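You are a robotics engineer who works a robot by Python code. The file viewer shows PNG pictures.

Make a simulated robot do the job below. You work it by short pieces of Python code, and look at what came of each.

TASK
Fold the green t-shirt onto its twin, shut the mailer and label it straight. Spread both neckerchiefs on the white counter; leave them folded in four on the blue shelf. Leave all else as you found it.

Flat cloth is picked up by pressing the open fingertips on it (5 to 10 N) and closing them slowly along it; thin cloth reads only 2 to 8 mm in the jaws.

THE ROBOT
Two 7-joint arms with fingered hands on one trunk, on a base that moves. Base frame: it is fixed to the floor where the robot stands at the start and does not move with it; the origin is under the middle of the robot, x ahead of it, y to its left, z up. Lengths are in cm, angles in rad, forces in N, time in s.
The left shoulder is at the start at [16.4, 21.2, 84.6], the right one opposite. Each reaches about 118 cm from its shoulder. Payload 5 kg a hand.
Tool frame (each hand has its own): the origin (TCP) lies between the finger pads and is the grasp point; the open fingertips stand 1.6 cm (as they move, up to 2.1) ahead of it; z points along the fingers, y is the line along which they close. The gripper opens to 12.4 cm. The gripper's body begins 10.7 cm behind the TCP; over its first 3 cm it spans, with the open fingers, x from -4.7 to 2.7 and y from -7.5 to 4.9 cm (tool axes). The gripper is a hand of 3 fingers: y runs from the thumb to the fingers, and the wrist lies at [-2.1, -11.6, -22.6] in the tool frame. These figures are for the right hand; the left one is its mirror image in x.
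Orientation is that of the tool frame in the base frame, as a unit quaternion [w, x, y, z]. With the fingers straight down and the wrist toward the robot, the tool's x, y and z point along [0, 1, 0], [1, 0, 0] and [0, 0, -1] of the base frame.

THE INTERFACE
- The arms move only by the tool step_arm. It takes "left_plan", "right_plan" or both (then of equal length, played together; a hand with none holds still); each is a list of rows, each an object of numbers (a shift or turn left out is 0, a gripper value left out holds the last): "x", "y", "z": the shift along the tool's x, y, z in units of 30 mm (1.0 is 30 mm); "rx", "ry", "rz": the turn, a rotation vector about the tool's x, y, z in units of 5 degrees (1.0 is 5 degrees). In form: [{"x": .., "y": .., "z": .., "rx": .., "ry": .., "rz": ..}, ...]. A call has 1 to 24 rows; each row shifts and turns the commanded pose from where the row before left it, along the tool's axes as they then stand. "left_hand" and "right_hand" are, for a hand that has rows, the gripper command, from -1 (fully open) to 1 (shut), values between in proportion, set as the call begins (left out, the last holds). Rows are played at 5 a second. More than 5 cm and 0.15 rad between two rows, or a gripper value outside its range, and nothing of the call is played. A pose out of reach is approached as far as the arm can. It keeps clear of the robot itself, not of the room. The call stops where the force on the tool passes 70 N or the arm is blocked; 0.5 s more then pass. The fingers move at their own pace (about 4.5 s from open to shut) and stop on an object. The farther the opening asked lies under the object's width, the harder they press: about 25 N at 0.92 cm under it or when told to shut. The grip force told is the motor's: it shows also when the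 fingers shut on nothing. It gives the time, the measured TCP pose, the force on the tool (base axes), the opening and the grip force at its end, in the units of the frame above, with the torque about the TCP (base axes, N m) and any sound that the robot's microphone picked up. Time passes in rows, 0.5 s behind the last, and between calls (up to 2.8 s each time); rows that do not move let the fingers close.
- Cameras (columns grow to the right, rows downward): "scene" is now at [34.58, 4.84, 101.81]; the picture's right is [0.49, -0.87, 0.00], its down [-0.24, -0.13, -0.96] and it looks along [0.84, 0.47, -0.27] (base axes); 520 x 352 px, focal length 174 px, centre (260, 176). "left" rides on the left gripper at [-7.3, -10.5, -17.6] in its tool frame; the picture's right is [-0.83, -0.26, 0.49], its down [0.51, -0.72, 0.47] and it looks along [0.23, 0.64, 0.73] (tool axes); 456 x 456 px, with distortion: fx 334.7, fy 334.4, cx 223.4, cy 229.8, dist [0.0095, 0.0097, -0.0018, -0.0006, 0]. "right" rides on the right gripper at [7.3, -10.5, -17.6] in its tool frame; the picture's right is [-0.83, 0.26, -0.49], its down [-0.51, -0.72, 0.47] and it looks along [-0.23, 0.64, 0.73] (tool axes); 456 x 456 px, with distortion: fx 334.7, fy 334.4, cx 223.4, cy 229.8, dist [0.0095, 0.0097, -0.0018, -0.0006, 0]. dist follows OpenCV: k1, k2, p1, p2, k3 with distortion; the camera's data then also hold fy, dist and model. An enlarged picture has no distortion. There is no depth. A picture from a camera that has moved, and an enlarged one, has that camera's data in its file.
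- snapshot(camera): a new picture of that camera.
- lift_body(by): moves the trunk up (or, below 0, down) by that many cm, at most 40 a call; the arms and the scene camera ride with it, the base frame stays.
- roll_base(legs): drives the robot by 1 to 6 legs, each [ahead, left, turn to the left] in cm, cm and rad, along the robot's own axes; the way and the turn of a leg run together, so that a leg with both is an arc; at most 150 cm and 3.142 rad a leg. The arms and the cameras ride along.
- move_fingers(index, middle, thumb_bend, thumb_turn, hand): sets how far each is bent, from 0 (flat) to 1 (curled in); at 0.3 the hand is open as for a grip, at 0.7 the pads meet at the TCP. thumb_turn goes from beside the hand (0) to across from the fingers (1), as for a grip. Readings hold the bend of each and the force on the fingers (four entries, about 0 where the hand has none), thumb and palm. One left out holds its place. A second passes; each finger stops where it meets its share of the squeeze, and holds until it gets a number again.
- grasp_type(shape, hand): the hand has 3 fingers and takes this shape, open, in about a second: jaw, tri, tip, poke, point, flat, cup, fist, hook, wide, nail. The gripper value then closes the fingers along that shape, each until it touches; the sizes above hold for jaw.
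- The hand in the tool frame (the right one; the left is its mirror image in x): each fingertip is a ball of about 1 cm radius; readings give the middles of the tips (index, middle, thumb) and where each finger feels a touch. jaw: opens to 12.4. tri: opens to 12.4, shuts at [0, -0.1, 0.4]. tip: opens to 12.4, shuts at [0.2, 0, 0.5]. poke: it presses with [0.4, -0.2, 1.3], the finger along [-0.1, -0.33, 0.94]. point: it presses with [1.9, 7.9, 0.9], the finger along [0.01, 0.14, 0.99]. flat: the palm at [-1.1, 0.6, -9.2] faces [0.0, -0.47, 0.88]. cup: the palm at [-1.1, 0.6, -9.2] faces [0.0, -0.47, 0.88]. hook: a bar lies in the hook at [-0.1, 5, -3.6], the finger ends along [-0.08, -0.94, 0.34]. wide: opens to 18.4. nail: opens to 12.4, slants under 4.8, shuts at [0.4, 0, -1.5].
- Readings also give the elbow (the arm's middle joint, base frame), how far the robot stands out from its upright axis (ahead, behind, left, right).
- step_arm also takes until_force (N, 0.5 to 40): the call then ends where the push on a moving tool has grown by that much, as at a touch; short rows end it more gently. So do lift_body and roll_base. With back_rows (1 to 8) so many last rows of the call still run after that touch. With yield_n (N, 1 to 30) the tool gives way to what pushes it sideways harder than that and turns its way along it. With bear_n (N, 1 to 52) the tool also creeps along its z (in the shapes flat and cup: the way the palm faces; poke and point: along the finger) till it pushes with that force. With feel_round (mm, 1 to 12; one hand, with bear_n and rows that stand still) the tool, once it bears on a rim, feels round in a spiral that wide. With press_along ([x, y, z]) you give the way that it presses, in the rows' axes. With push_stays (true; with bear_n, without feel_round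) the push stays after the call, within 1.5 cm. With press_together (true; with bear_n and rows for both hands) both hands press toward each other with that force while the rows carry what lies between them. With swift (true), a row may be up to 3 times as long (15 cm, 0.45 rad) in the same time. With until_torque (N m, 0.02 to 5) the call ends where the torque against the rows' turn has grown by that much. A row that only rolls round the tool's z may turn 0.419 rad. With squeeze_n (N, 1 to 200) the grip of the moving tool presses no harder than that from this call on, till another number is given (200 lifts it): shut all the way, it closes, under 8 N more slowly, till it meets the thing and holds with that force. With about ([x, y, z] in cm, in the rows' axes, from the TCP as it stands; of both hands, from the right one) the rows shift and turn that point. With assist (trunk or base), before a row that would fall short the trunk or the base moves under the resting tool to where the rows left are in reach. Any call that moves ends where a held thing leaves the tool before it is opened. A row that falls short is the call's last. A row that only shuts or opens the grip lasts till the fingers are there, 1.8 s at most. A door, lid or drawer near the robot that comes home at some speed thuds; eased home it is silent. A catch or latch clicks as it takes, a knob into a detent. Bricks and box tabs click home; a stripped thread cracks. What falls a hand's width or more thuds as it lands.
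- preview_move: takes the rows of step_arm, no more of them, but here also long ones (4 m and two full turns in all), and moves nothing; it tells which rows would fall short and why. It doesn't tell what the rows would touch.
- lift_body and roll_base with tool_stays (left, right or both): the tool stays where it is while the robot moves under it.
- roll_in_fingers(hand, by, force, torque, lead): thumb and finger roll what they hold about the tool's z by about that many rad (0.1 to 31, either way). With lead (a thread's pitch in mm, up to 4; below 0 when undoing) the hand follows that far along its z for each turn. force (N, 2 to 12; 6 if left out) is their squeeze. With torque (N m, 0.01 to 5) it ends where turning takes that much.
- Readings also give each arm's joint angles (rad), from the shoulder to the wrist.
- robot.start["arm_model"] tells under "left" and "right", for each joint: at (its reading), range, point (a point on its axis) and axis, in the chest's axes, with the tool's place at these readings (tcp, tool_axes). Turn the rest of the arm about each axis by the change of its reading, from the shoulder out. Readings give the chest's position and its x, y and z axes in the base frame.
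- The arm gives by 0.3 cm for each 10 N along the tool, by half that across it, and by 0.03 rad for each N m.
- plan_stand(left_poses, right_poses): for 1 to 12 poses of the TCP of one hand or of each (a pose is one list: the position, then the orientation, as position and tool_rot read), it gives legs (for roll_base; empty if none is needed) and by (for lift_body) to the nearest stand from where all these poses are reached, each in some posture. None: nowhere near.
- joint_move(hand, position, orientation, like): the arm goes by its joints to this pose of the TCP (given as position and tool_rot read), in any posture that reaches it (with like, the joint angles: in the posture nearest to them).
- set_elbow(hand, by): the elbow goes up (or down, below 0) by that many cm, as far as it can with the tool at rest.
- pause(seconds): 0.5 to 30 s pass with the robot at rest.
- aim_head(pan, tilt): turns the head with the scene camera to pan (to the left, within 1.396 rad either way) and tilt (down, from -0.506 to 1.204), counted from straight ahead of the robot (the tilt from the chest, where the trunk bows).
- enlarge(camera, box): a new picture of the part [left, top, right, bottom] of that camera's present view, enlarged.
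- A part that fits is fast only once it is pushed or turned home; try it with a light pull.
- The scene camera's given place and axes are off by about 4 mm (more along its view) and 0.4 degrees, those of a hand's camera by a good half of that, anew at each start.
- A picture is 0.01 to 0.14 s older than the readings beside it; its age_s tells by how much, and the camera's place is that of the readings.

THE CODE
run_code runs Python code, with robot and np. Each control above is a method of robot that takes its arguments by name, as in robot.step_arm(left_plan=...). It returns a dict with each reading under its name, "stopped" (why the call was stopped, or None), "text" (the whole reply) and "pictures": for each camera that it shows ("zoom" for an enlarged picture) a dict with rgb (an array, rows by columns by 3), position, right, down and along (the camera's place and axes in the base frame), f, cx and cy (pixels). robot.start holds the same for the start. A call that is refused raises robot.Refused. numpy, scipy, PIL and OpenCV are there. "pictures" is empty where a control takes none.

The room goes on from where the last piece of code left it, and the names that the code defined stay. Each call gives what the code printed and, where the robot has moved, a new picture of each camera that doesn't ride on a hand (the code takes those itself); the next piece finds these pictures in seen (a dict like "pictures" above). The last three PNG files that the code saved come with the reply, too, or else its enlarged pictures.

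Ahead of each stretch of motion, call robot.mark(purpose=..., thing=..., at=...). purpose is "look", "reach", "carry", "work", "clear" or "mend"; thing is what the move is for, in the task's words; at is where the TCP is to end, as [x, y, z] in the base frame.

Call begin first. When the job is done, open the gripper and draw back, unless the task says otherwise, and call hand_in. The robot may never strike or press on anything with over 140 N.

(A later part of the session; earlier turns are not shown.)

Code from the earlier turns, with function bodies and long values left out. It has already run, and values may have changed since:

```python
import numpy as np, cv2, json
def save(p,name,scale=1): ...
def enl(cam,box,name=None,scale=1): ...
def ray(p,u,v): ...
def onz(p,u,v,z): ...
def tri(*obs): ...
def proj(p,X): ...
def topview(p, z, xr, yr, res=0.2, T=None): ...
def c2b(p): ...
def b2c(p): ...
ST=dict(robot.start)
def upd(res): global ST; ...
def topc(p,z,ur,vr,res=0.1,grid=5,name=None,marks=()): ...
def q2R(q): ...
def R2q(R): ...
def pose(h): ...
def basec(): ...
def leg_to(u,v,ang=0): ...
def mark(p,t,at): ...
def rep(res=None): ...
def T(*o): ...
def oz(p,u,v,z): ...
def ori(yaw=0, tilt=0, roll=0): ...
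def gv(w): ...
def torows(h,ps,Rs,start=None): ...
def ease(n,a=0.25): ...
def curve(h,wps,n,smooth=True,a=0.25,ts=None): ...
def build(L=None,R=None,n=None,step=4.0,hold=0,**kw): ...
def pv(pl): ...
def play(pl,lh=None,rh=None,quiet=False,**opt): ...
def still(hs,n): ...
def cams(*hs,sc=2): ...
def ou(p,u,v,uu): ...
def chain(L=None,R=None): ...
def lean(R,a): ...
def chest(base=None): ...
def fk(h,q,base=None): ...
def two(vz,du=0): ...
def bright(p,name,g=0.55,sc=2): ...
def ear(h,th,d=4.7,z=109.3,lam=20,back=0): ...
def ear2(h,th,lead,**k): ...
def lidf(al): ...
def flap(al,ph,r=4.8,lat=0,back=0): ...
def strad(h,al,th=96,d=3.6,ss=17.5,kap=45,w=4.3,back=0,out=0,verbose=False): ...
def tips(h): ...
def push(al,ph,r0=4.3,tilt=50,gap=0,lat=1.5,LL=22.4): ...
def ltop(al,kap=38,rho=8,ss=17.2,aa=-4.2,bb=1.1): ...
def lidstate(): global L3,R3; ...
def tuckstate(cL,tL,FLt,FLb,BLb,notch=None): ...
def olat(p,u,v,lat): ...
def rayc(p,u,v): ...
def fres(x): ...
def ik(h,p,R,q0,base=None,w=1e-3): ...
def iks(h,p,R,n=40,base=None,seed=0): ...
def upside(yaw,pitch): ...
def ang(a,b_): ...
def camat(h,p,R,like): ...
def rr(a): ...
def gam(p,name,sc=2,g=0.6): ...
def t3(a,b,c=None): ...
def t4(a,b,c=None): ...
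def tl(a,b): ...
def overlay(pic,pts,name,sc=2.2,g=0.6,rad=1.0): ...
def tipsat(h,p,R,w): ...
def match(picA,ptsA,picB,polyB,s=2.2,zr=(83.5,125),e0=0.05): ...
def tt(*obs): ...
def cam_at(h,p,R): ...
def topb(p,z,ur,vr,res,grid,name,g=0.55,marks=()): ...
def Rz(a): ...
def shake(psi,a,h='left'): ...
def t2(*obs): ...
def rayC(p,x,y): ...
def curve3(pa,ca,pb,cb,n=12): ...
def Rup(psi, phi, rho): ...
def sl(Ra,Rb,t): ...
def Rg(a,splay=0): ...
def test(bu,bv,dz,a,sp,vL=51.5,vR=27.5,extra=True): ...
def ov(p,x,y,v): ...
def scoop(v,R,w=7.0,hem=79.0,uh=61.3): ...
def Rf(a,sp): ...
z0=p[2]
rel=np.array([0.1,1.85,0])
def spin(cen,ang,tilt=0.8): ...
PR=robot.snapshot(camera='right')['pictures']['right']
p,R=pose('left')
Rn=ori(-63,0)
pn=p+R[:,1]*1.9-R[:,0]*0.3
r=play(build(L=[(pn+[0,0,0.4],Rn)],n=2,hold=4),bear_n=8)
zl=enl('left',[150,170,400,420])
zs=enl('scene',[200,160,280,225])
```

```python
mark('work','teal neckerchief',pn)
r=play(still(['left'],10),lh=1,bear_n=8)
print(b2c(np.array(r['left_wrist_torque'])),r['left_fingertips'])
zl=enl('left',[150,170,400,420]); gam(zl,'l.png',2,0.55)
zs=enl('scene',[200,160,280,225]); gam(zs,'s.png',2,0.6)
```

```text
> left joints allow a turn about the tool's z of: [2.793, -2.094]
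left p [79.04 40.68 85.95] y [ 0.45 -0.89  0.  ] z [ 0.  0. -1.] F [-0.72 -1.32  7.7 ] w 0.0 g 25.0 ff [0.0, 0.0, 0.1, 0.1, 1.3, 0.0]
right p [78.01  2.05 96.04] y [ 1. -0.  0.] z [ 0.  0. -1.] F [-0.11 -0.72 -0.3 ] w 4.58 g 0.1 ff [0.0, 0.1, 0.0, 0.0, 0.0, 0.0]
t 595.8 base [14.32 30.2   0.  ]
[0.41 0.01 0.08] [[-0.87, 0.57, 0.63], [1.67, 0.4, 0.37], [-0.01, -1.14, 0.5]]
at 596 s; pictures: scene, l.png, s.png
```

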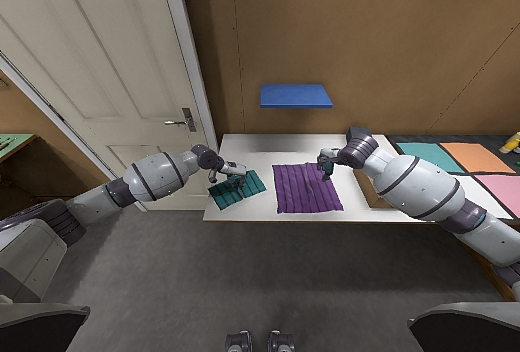

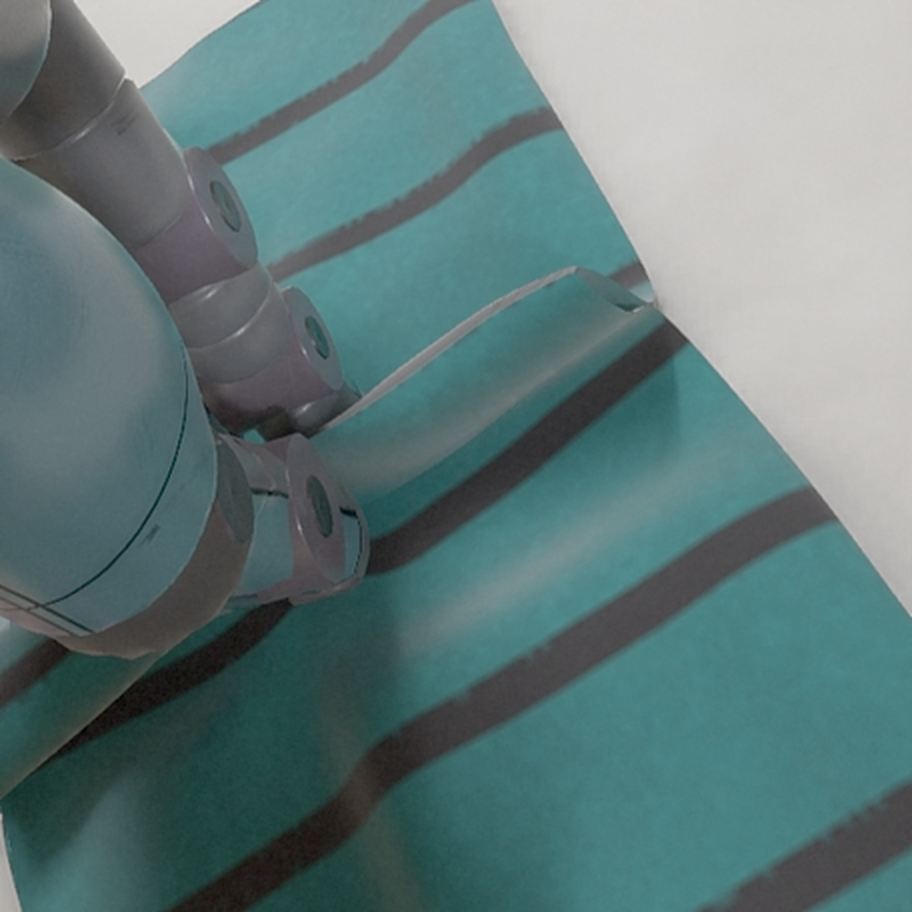

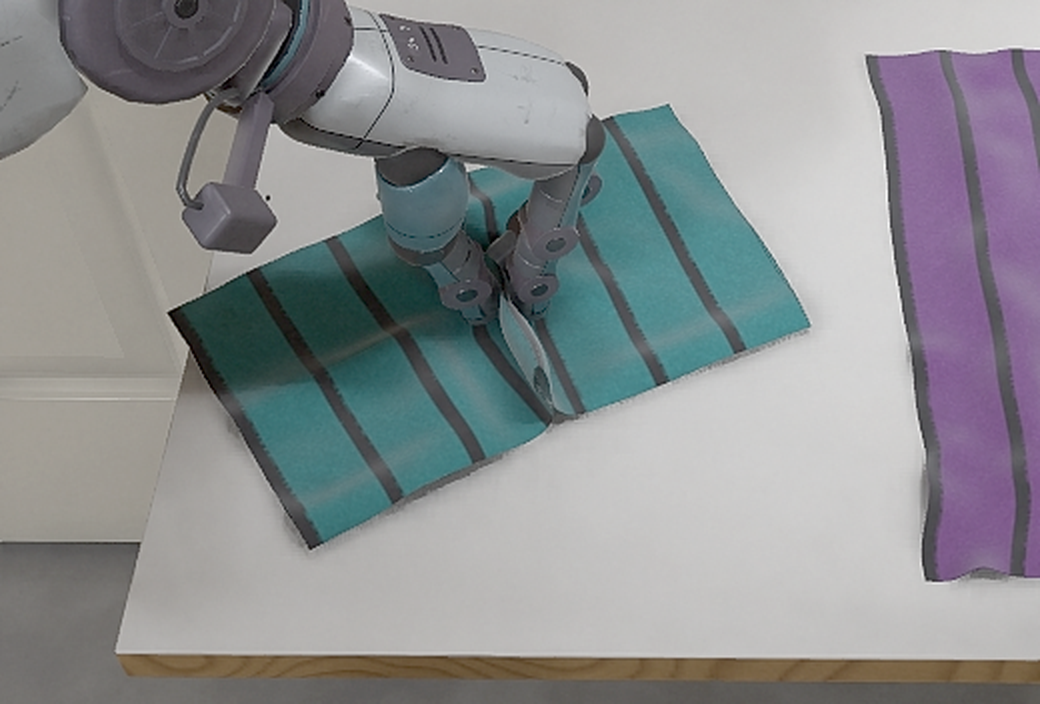

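```python
p,R=pose('left')
mark('carry','teal neckerchief',p+[0,0,8])
r=play(build(L=[(p+[0,0,8],R)],step=1.2))
print(r['left_fingertips'])
zl=enl('left',[130,130,456,456]); gam(zl,'l.png',2,0.55)
zs=enl('scene',[200,150,280,215]); gam(zs,'s.png',2,0.6)
```

```text
> left joints allow a turn about the tool's z of: [2.967, -1.92]
left p [79.08 40.71 93.54] y [ 0.45 -0.89  0.  ] z [ 0. -0. -1.] F [-0.8 -1.5 -0.3] w 0.0 g 24.8 ff [0.0, 0.1, 0.1, 0.0, 0.0, 0.0]
right p [78.06  2.05 96.02] y [ 1. -0.  0.] z [ 0.  0. -1.] F [ 0.07 -0.8  -0.1 ] w 4.58 g 0.1 ff [0.1, 0.1, 0.1, 0.0, 0.1, 0.0]
t 598.0 base [14.32 30.2   0.  ]
[[-0.87, 0.57, 0.63], [1.59, 0.39, 0.34], [-0.01, -1.14, 0.5]]
at 598 s; pictures: scene, l.png, s.png
```

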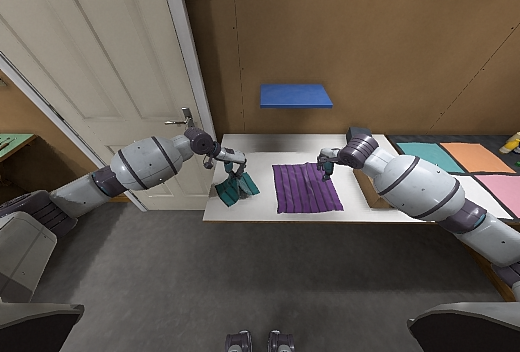

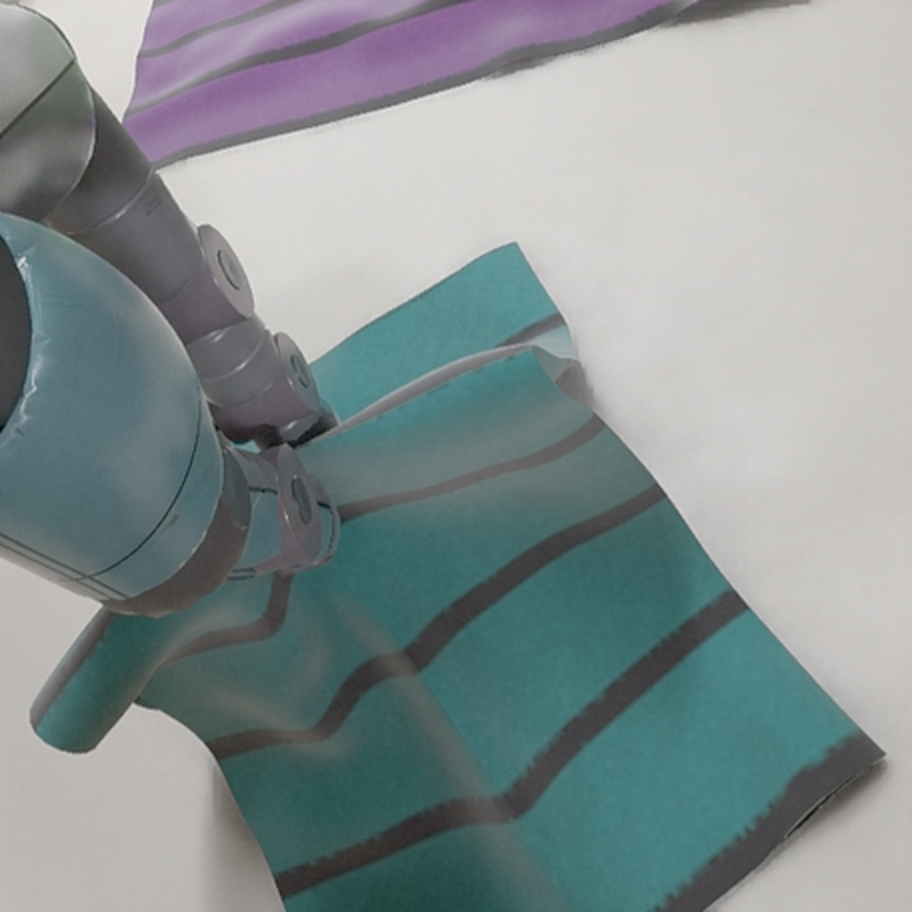

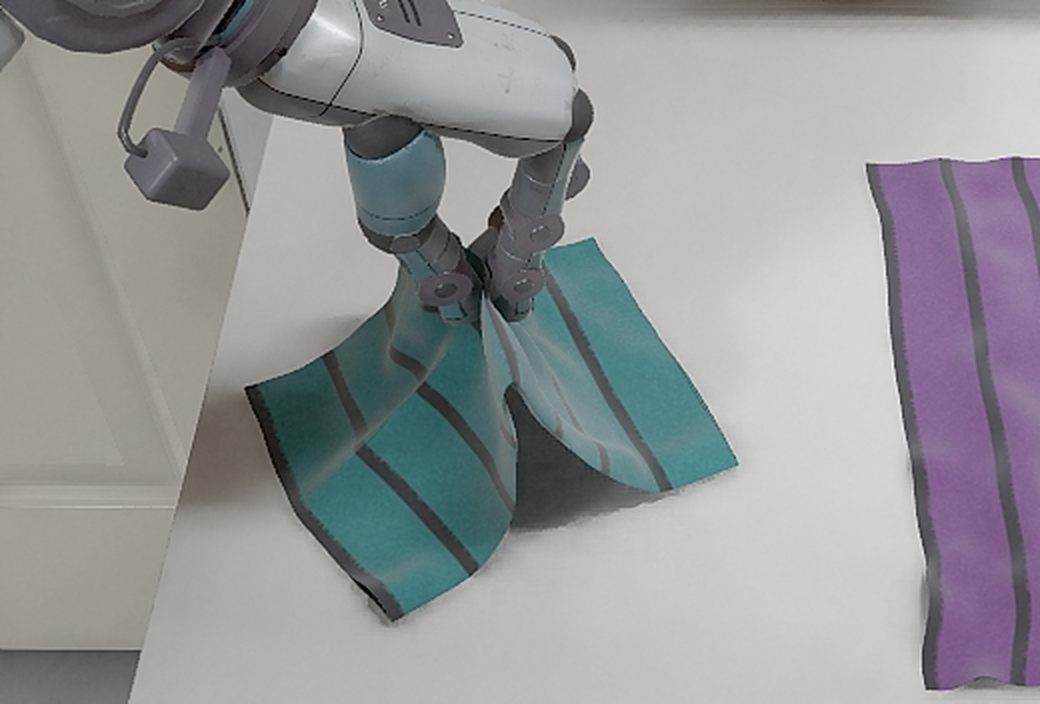

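```python
p,R=pose('left')
mark('carry','teal neckerchief',[84,31,116])
pl=build(L=[([79.1,40.7,100],R),([81,37,108],ori(-30,0)),([84,31,116],lean(ori(0,0),5))],step=1.8); pv(pl)
r=play(pl)
print(r['left_fingertips'])
zl=enl('left',[130,130,456,456]); gam(zl,'l.png',2,0.55)
zs=enl('scene',[210,100,310,190]); gam(zs,'s.png',2,0.6)
PR=robot.snapshot(camera='right')['pictures']['right']; gam(PR,'r.png',2,0.6)
```

```text
preview 21 rows: every row is in reach
left fingertips at the last pose, as now bent (base frame): [[64.4, 62.6, 115.4], [63.1, 64.8, 115.5], [62.4, 62.7, 115.3]]
  > left joints allow a turn about the tool's z of: [4.014, -1.745]
left p [ 84.04  30.97 115.97] y [ 1.   -0.    0.08] z [ 0.08  0.   -1.  ] F [-0.08  1.03  0.  ] w 0.0 g 24.7 ff [0.0, 0.1, 0.0, 0.0, 0.0, 0.1]
right p [78.06  2.03 95.99] y [ 1. -0.  0.] z [ 0.  0. -1.] F [-0.19 -0.9  -0.1 ] w 4.58 g 0.1 ff [0.0, 0.0, 0.0, 0.0, 0.0, 0.0]
t 602.8 base [14.32 30.2   0.  ]
[[-0.87, 0.57, 0.63], [1.53, 0.44, 0.45], [0.12, -1.2, 0.54]]
at 604 s; pictures: scene, l.png, s.png, r.png
```

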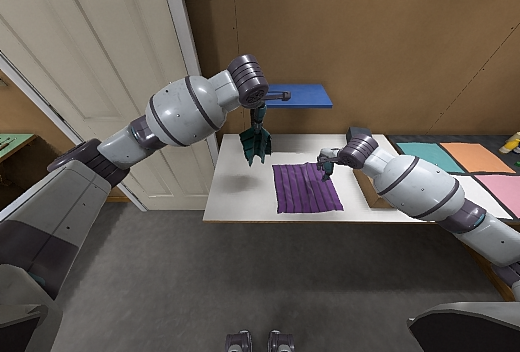

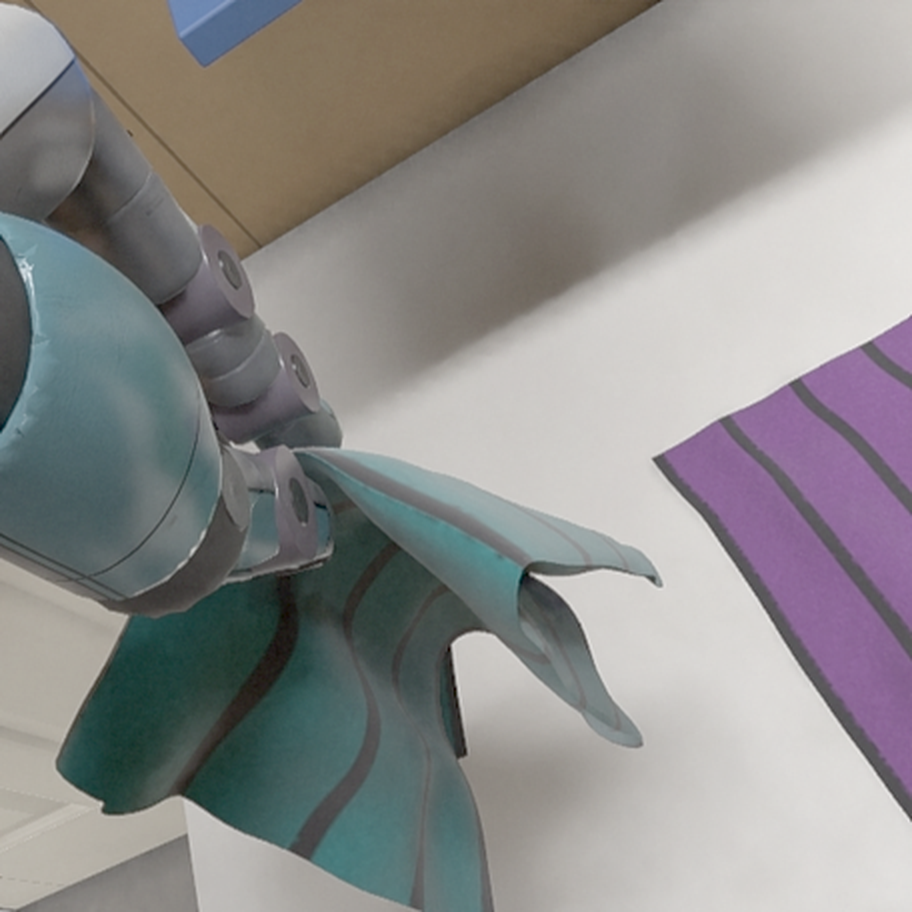

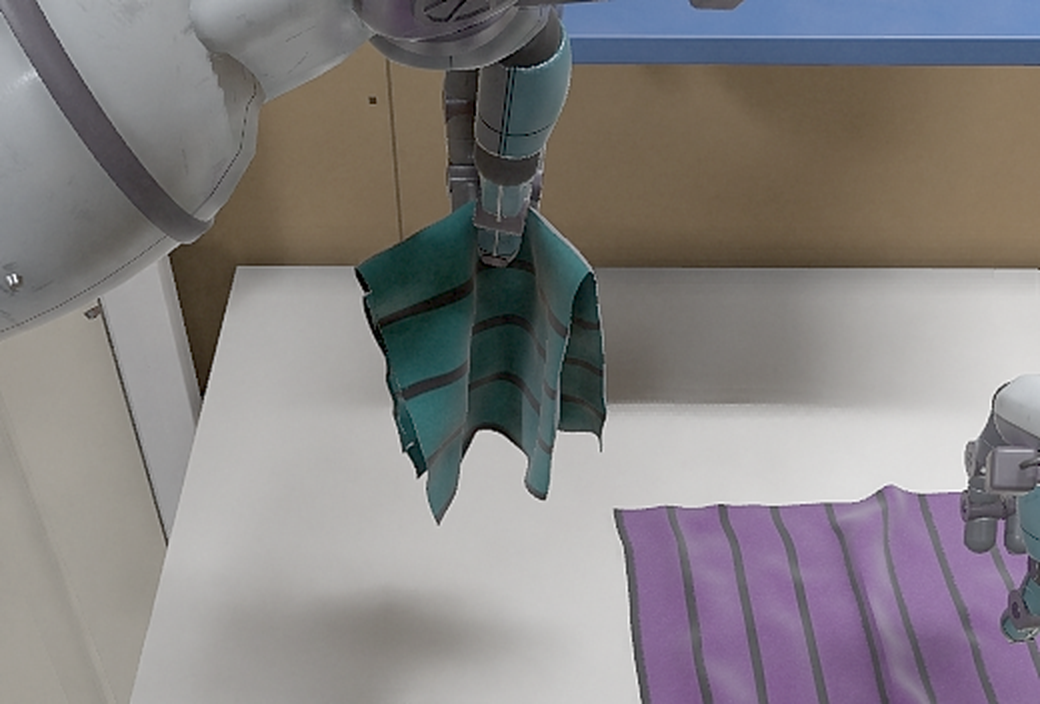

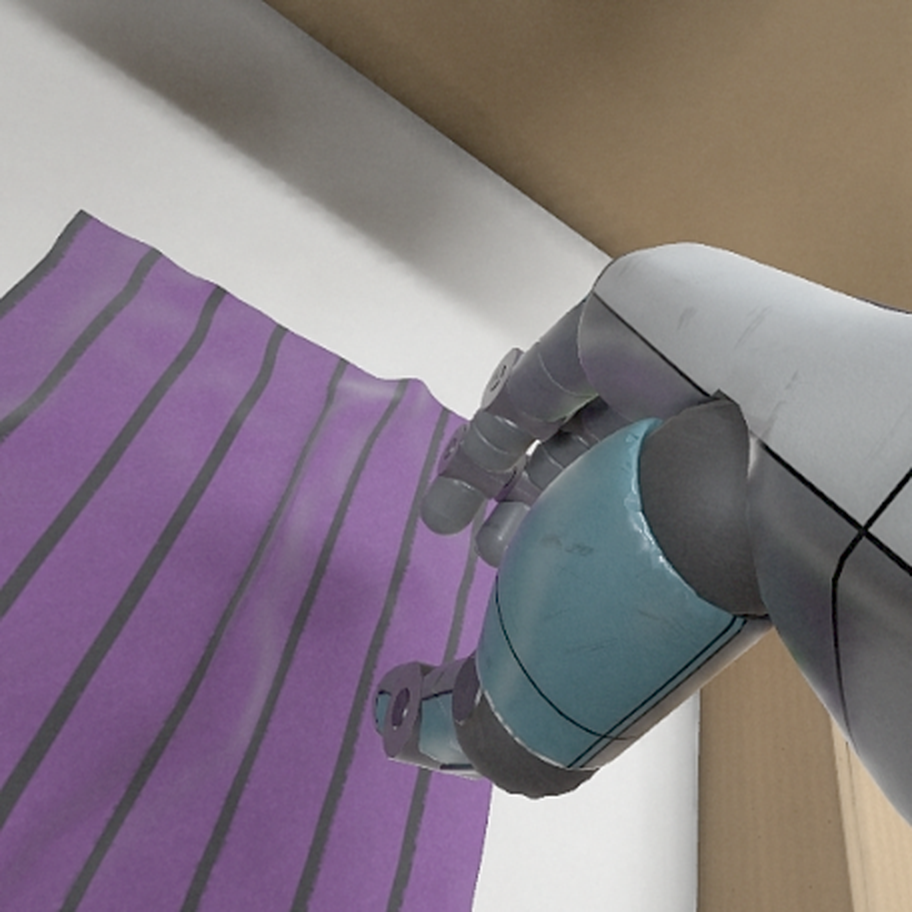

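```python
mark('carry','teal neckerchief',[84,31,116])
r=upd(robot.roll_base(legs=[leg_to(16,12)],tool_stays='both')); rep(r)
wL=[([91,24.5,124],lean(ori(0,0),5)),([98,21.6,124],ori(0,0)),([106,21.6,120.5],ori(0,0)),([115.3,21.6,118],ori(0,-3))]
chain(L=wL)
S=robot.snapshot(camera='scene')['pictures']['scene']
zs=enl('scene',[200,60,320,140]); gam(zs,'s.png',2,0.7)
```

```text
left p [ 83.93  30.5  115.94] y [ 1.   -0.01  0.08] z [ 0.08  0.   -1.  ] F [0.03 0.54 0.  ] w 0.0 g 25.0 ff [0.0, 0.0, 0.0, 0.1, 0.0, 0.0]
right p [77.97  1.56 95.98] y [ 1.  0. -0.] z [-0.  0. -1.] F [-0.11 -0.72  0.3 ] w 4.58 g 0.1 ff [0.0, 0.1, 0.0, 0.0, 0.0, 0.1]
t 608.2 base [15.59 11.5  -0.  ]
every row is in reach
left fingertips at the last pose, as now bent (base frame): [[96.7, 67.1, 117.3], [95.5, 69.3, 117.5], [94.6, 67.3, 117.5]]
at 608 s; pictures: scene, s.png
```

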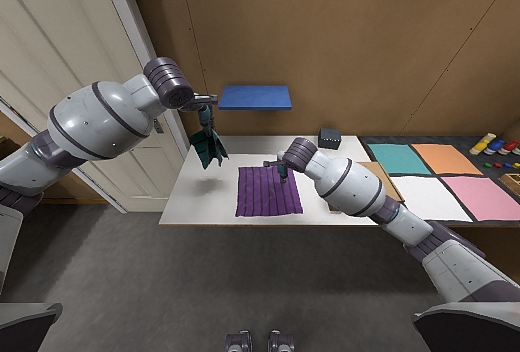

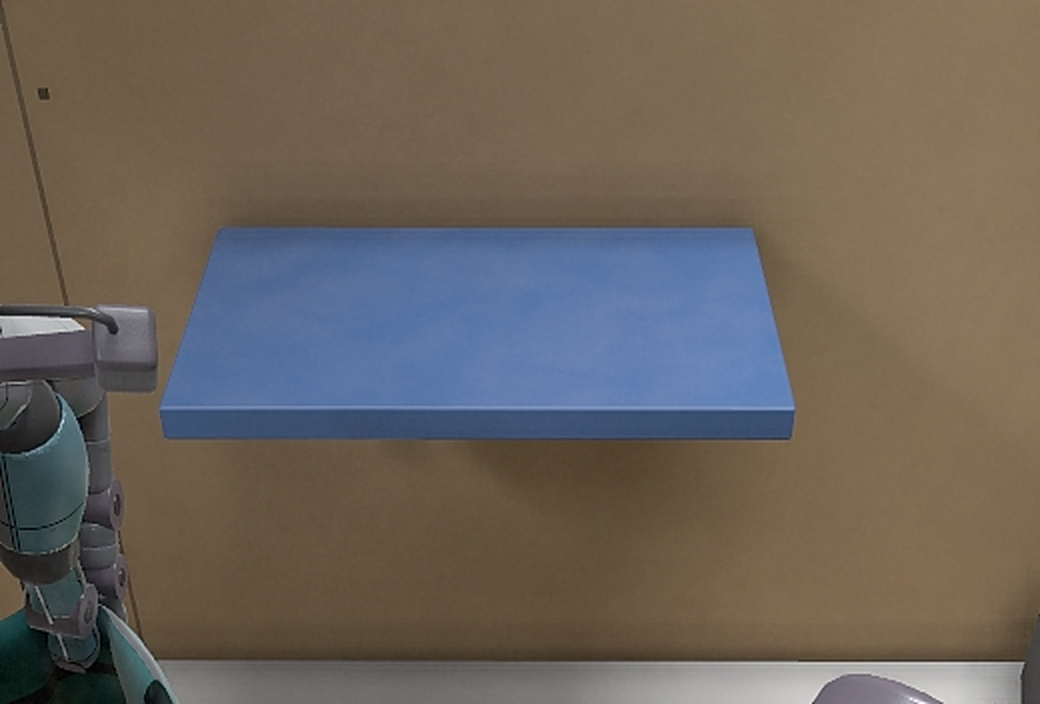

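```python
for x,y in [(160,406),(795,408),(220,228),(752,228)]: print(oz(zs,x/2,y/2,115.3))
print('wall',oz(zs,500/2,660/2,84.2))
zs_sh=zs
mark('carry','teal neckerchief',[115.3,21.6,118])
r=play(build(L=[([90,25,121],lean(ori(0,0),3)),([97,21.6,122],ori(0,0))],step=2.0))
PL=robot.snapshot(camera='left')['pictures']['left']; gam(PL,'l.png',2,0.6)
zs=enl('scene',[190,60,310,160]); gam(zs,'s.png',2,0.7)
```

```text
[102.37  29.72 115.3 ]
[102.09  -2.63 115.3 ]
[124.47  29.52 115.3 ]
[124.39  -2.74 115.3 ]
wall [123.98  12.85  84.2 ]
  > left joints allow a turn about the tool's z of: [2.443, -2.443]
left p [ 96.99  21.64 121.98] y [1. 0. 0.] z [ 0.  0. -1.] F [ 0.07  0.63 -0.1 ] w 0.0 g 24.6 ff [0.1, 0.0, 0.1, 0.0, 0.0, 0.1]
right p [77.98  1.58 95.97] y [ 1.  0. -0.] z [-0.  0. -1.] F [-0.12 -0.5   0.1 ] w 4.58 g 0.0 ff [0.1, 0.0, 0.1, 0.1, 0.1, 0.0]
t 611.1 base [15.59 11.5  -0.  ]
at 611 s; pictures: scene, l.png, s.png
```

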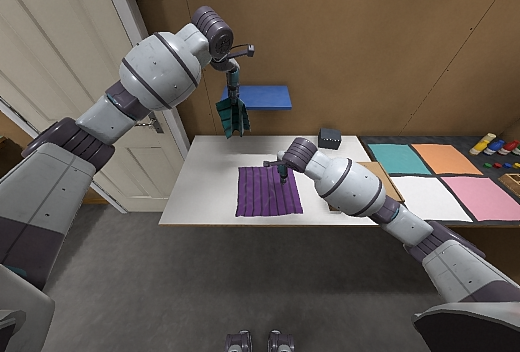

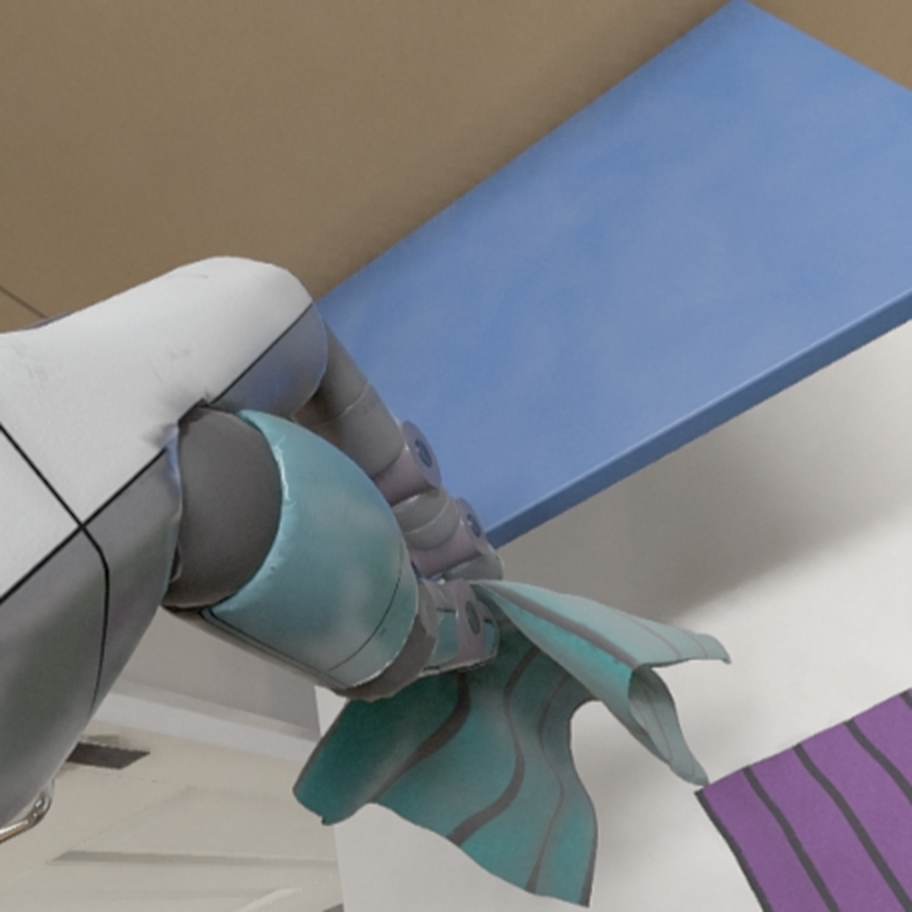

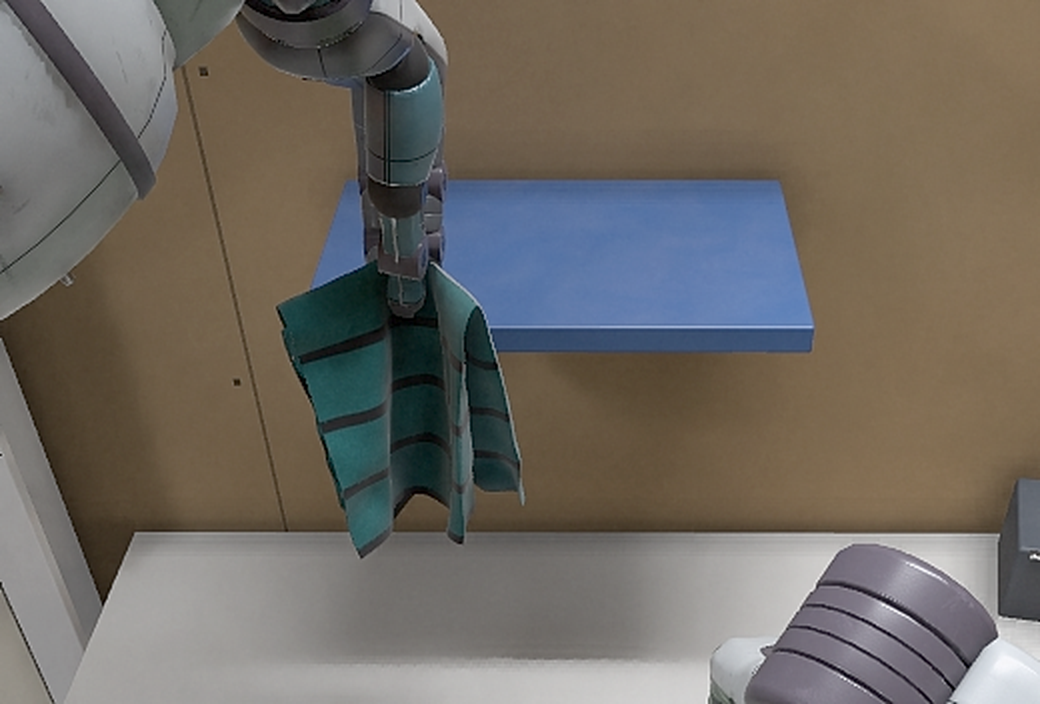

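```python
print([ou(PL,x/2,y/2,102.25) for x,y in [(500,525),(700,410),(905,293)]],[ou(PL,x/2,y/2,124.4) for x,y in [(330,295),(740,1)]])
r=play(build(L=[([102,21.7,119.3],ori(0,0)),([108.5,21.7,118.6],ori(0,0))],step=1.1))
PL=robot.snapshot(camera='left')['pictures']['left']; gam(PL,'l.png',2,0.6)
zs=enl('scene',[205,70,295,145]); gam(zs,'s.png',2,0.7)
```

```text
[array([102.25,  20.51, 116.49]), array([102.25,  11.23, 116.55]), array([102.25,   3.2 , 116.55])] [array([124.4 ,  25.42, 116.62]), array([124.4 ,  -3.13, 116.5 ])]
  > left joints allow a turn about the tool's z of: [1.396, -1.571]
left p [108.45  21.65 118.63] y [ 1.    0.   -0.01] z [-0.01  0.   -1.  ] F [-0.78  0.47 -0.1 ] w 0.0 g 25.4 ff [0.1, 0.1, 0.1, 0.1, 0.0, 0.0]
right p [77.95  1.58 95.98] y [ 1.  0. -0.] z [-0.  0. -1.] F [ 0.11 -0.49 -0.1 ] w 4.58 g 0.1 ff [0.0, 0.0, 0.0, 0.1, 0.0, 0.0]
t 615.9 base [15.59 11.5  -0.  ]
at 616 s; pictures: scene, l.png, s.png
```

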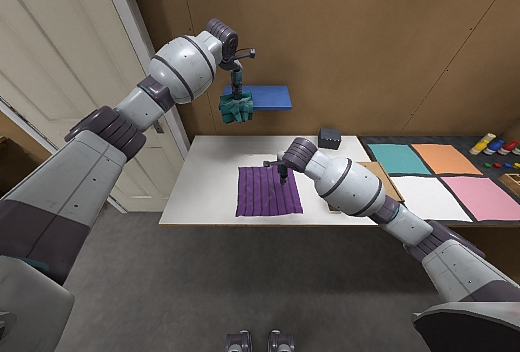

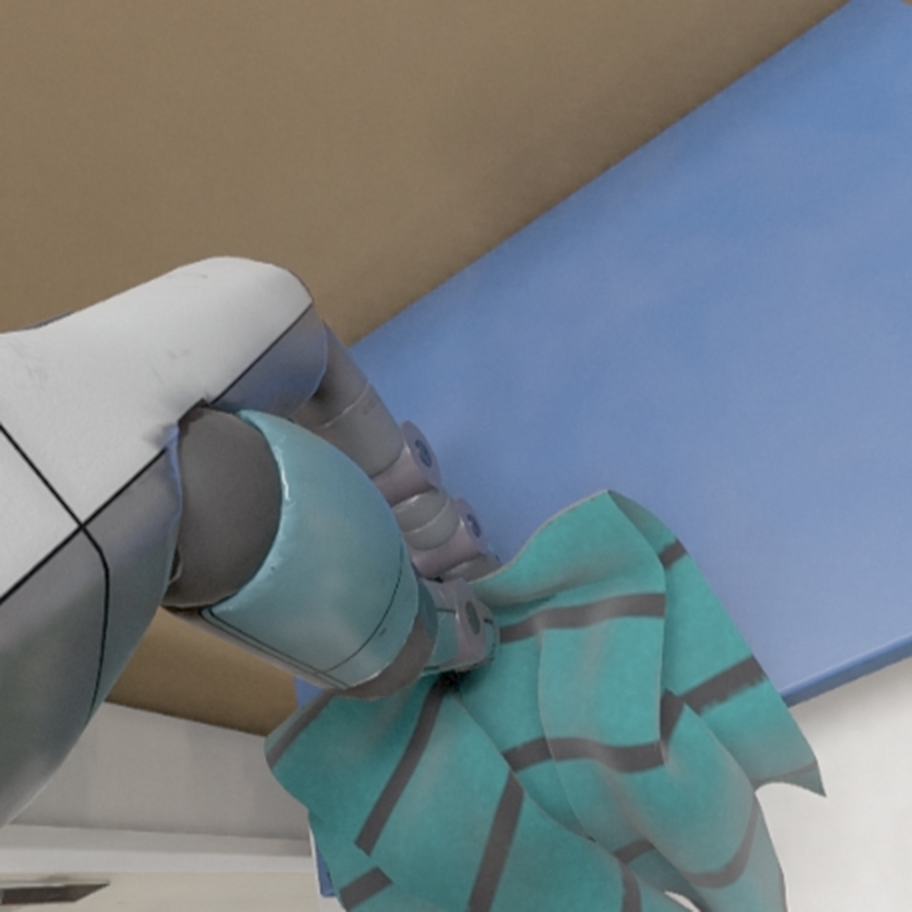

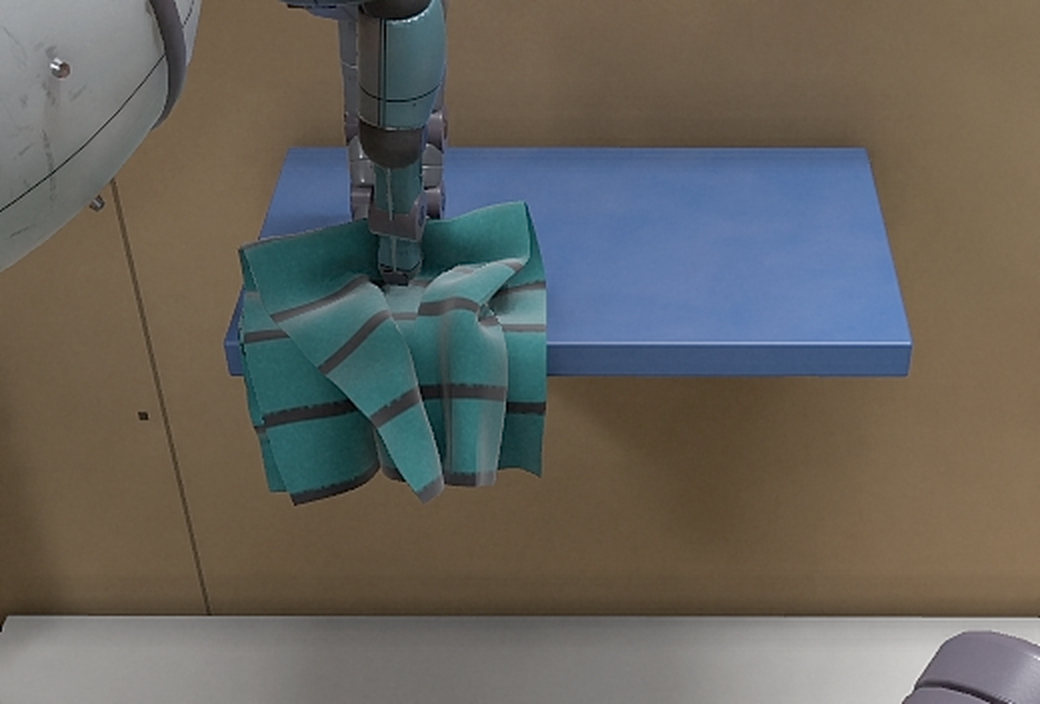

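```python
r=play(build(L=[([112,21.8,120],ori(0,0)),([115.6,21.8,119.3],ori(0,-2))],step=1.1))
PL=robot.snapshot(camera='left')['pictures']['left']; gam(PL,'l.png',2,0.6)
zs=enl('scene',[210,70,280,125]); gam(zs,'s.png',2,0.7)
```

```text
> left joints allow a turn about the tool's z of: [0.698, -0.873]
left p [115.64  21.74 119.25] y [ 1.   -0.   -0.03] z [-0.03  0.   -1.  ] F [0. 0. 0.] w 0.0 g 25.0 ff [0.1, 0.1, 0.1, 0.1, 0.0, 0.0]
right p [77.95  1.55 95.97] y [ 1.  0. -0.] z [-0.  0. -1.] F [ 0.39 -0.84  0.  ] w 4.58 g 0.1 ff [0.0, 0.0, 0.1, 0.1, 0.1, 0.0]
t 620.6 base [15.59 11.5  -0.  ]
at 621 s; pictures: scene, l.png, s.png
```

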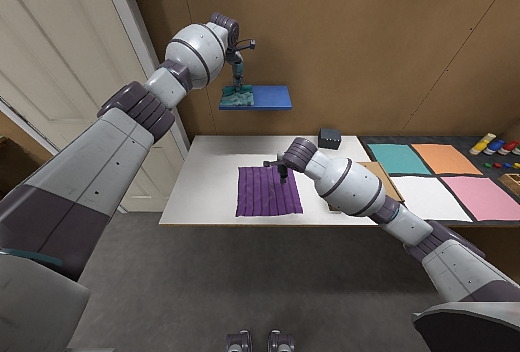

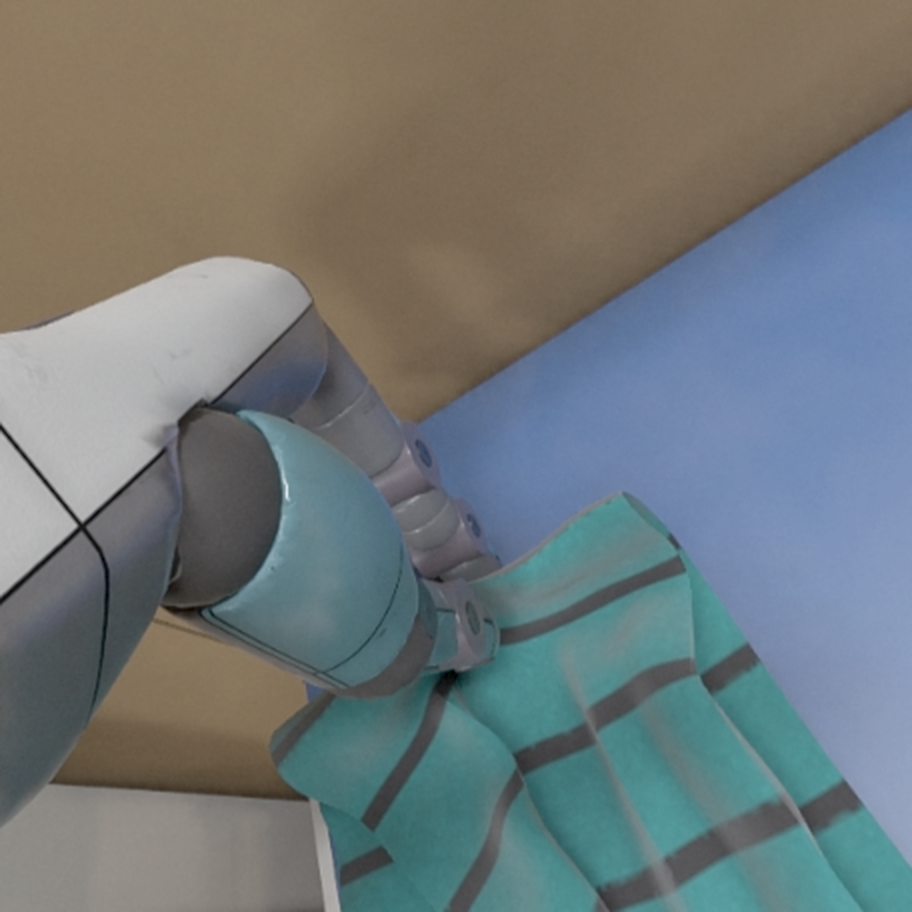

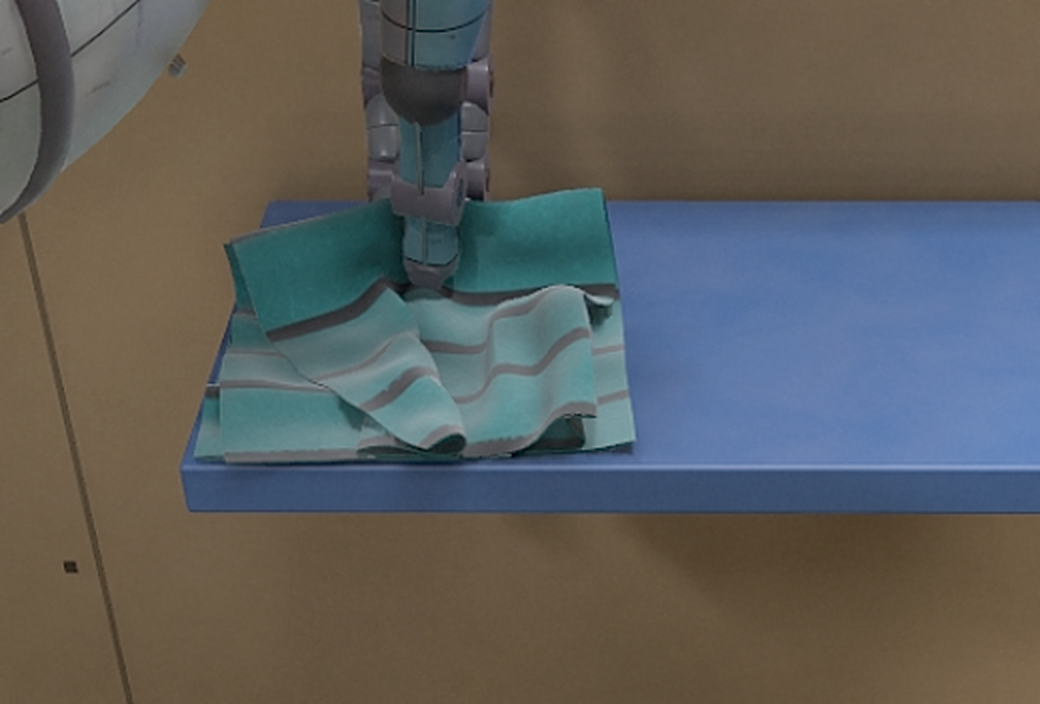

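```python
mark('clear','teal neckerchief',[114,21.8,125])
r=play(build(L=[([116.4,21.7,118.7],ori(0,0))],n=3),quiet=True)
r=play(build(L=[([116.6,21.7,119.3],ori(0,6))],n=5,hold=2),lh=gv(4.0))
PL=robot.snapshot(camera='left')['pictures']['left']; gam(PL,'l.png',2,0.6)
zs=enl('scene',[210,70,280,125]); gam(zs,'s.png',2,0.7)
```

```text
> left joints allow a turn about the tool's z of: [0.873, -1.047]
left p [116.6   21.63 119.26] y [ 0.99 -0.    0.1 ] z [ 0.1   0.   -0.99] F [-0.11  0.71  0.1 ] w 4.0 g 0.1 ff [0.1, 0.1, 0.1, 0.0, 0.1, 0.1]
right p [77.97  1.56 95.98] y [ 1.  0. -0.] z [-0.  0. -1.] F [ 0.07 -0.8   0.1 ] w 4.58 g 0.1 ff [0.0, 0.1, 0.1, 0.1, 0.1, 0.1]
t 623.4 base [15.59 11.5  -0.  ]
at 623 s; pictures: scene, l.png, s.png
```

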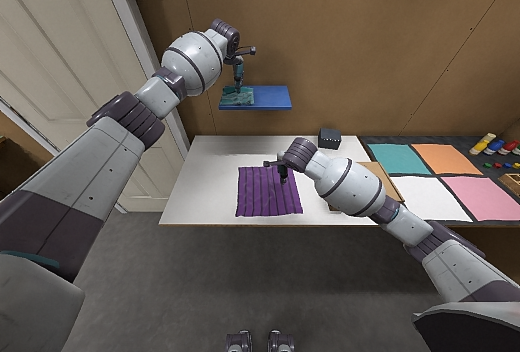

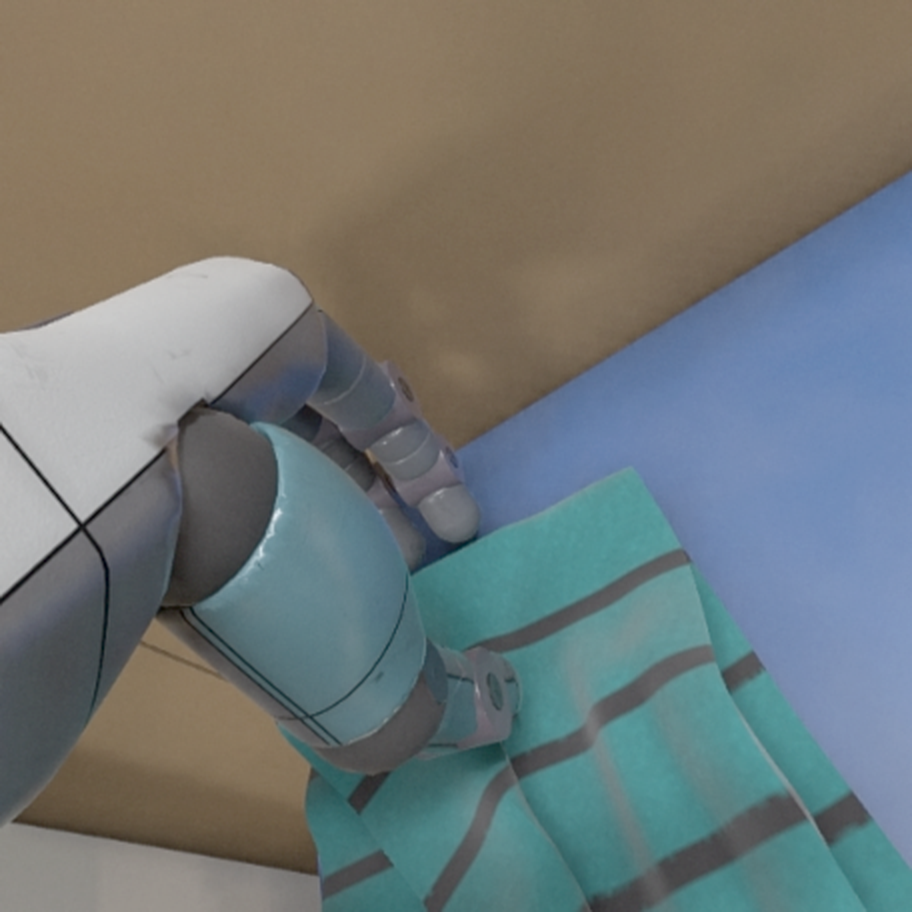

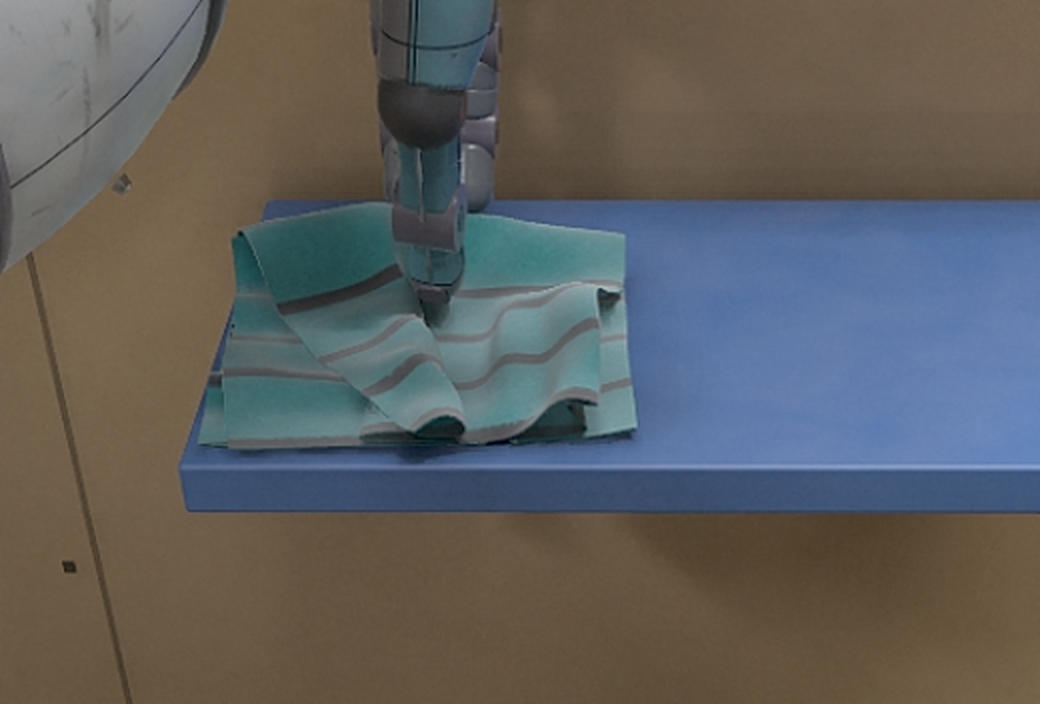

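```python
Rm=lean(ori(-90,0),14)
wL=[([115.5,21.6,123.5],ori(0,10)),([110,20.5,125],lean(ori(-50,0),14)),([106.5,19.6,122.5],Rm)]
pl=build(L=wL,step=2.5); pv(pl)
print(cam_at('left',np.array(wL[-1][0]),Rm))
mark('mend','teal neckerchief',[106,19.6,118.6])
r=play(pl,lh=gv(3.6))
PL=robot.snapshot(camera='left')['pictures']['left']; gam(PL,'l.png',2,0.6)
zs=enl('scene',[210,70,280,125]); gam(zs,'s.png',2,0.7)
zl=enl('left',[150,170,400,420]); gam(zl,'l2.png',2,0.6)
```

```text
preview 15 rows: every row is in reach
left fingertips at the last pose, as now bent (base frame): [[89.2, 59.2, 121.8], [91.4, 60.2, 122.4], [87.4, 65.1, 122.1]]
(array([ 95.16,  30.1 , 137.81]), array([103.07,  31.2 , 144.94]))
  > left joints allow a turn about the tool's z of: [0.524, -3.665]
left p [106.58  19.57 122.51] y [-0. -1. -0.] z [ 0.25  0.   -0.97] F [-1.29 -2.82 -0.2 ] w 3.75 g 0.1 ff [0.0, 0.0, 0.1, 0.0, 0.1, 0.0]
right p [77.97  1.58 95.97] y [ 1.  0. -0.] z [-0.  0. -1.] F [ 0.29 -0.57  0.2 ] w 4.58 g 0.0 ff [0.0, 0.0, 0.1, 0.0, 0.1, 0.1]
t 626.9 base [15.59 11.5  -0.  ]
at 627 s; pictures: scene, l.png, s.png, l2.png
```

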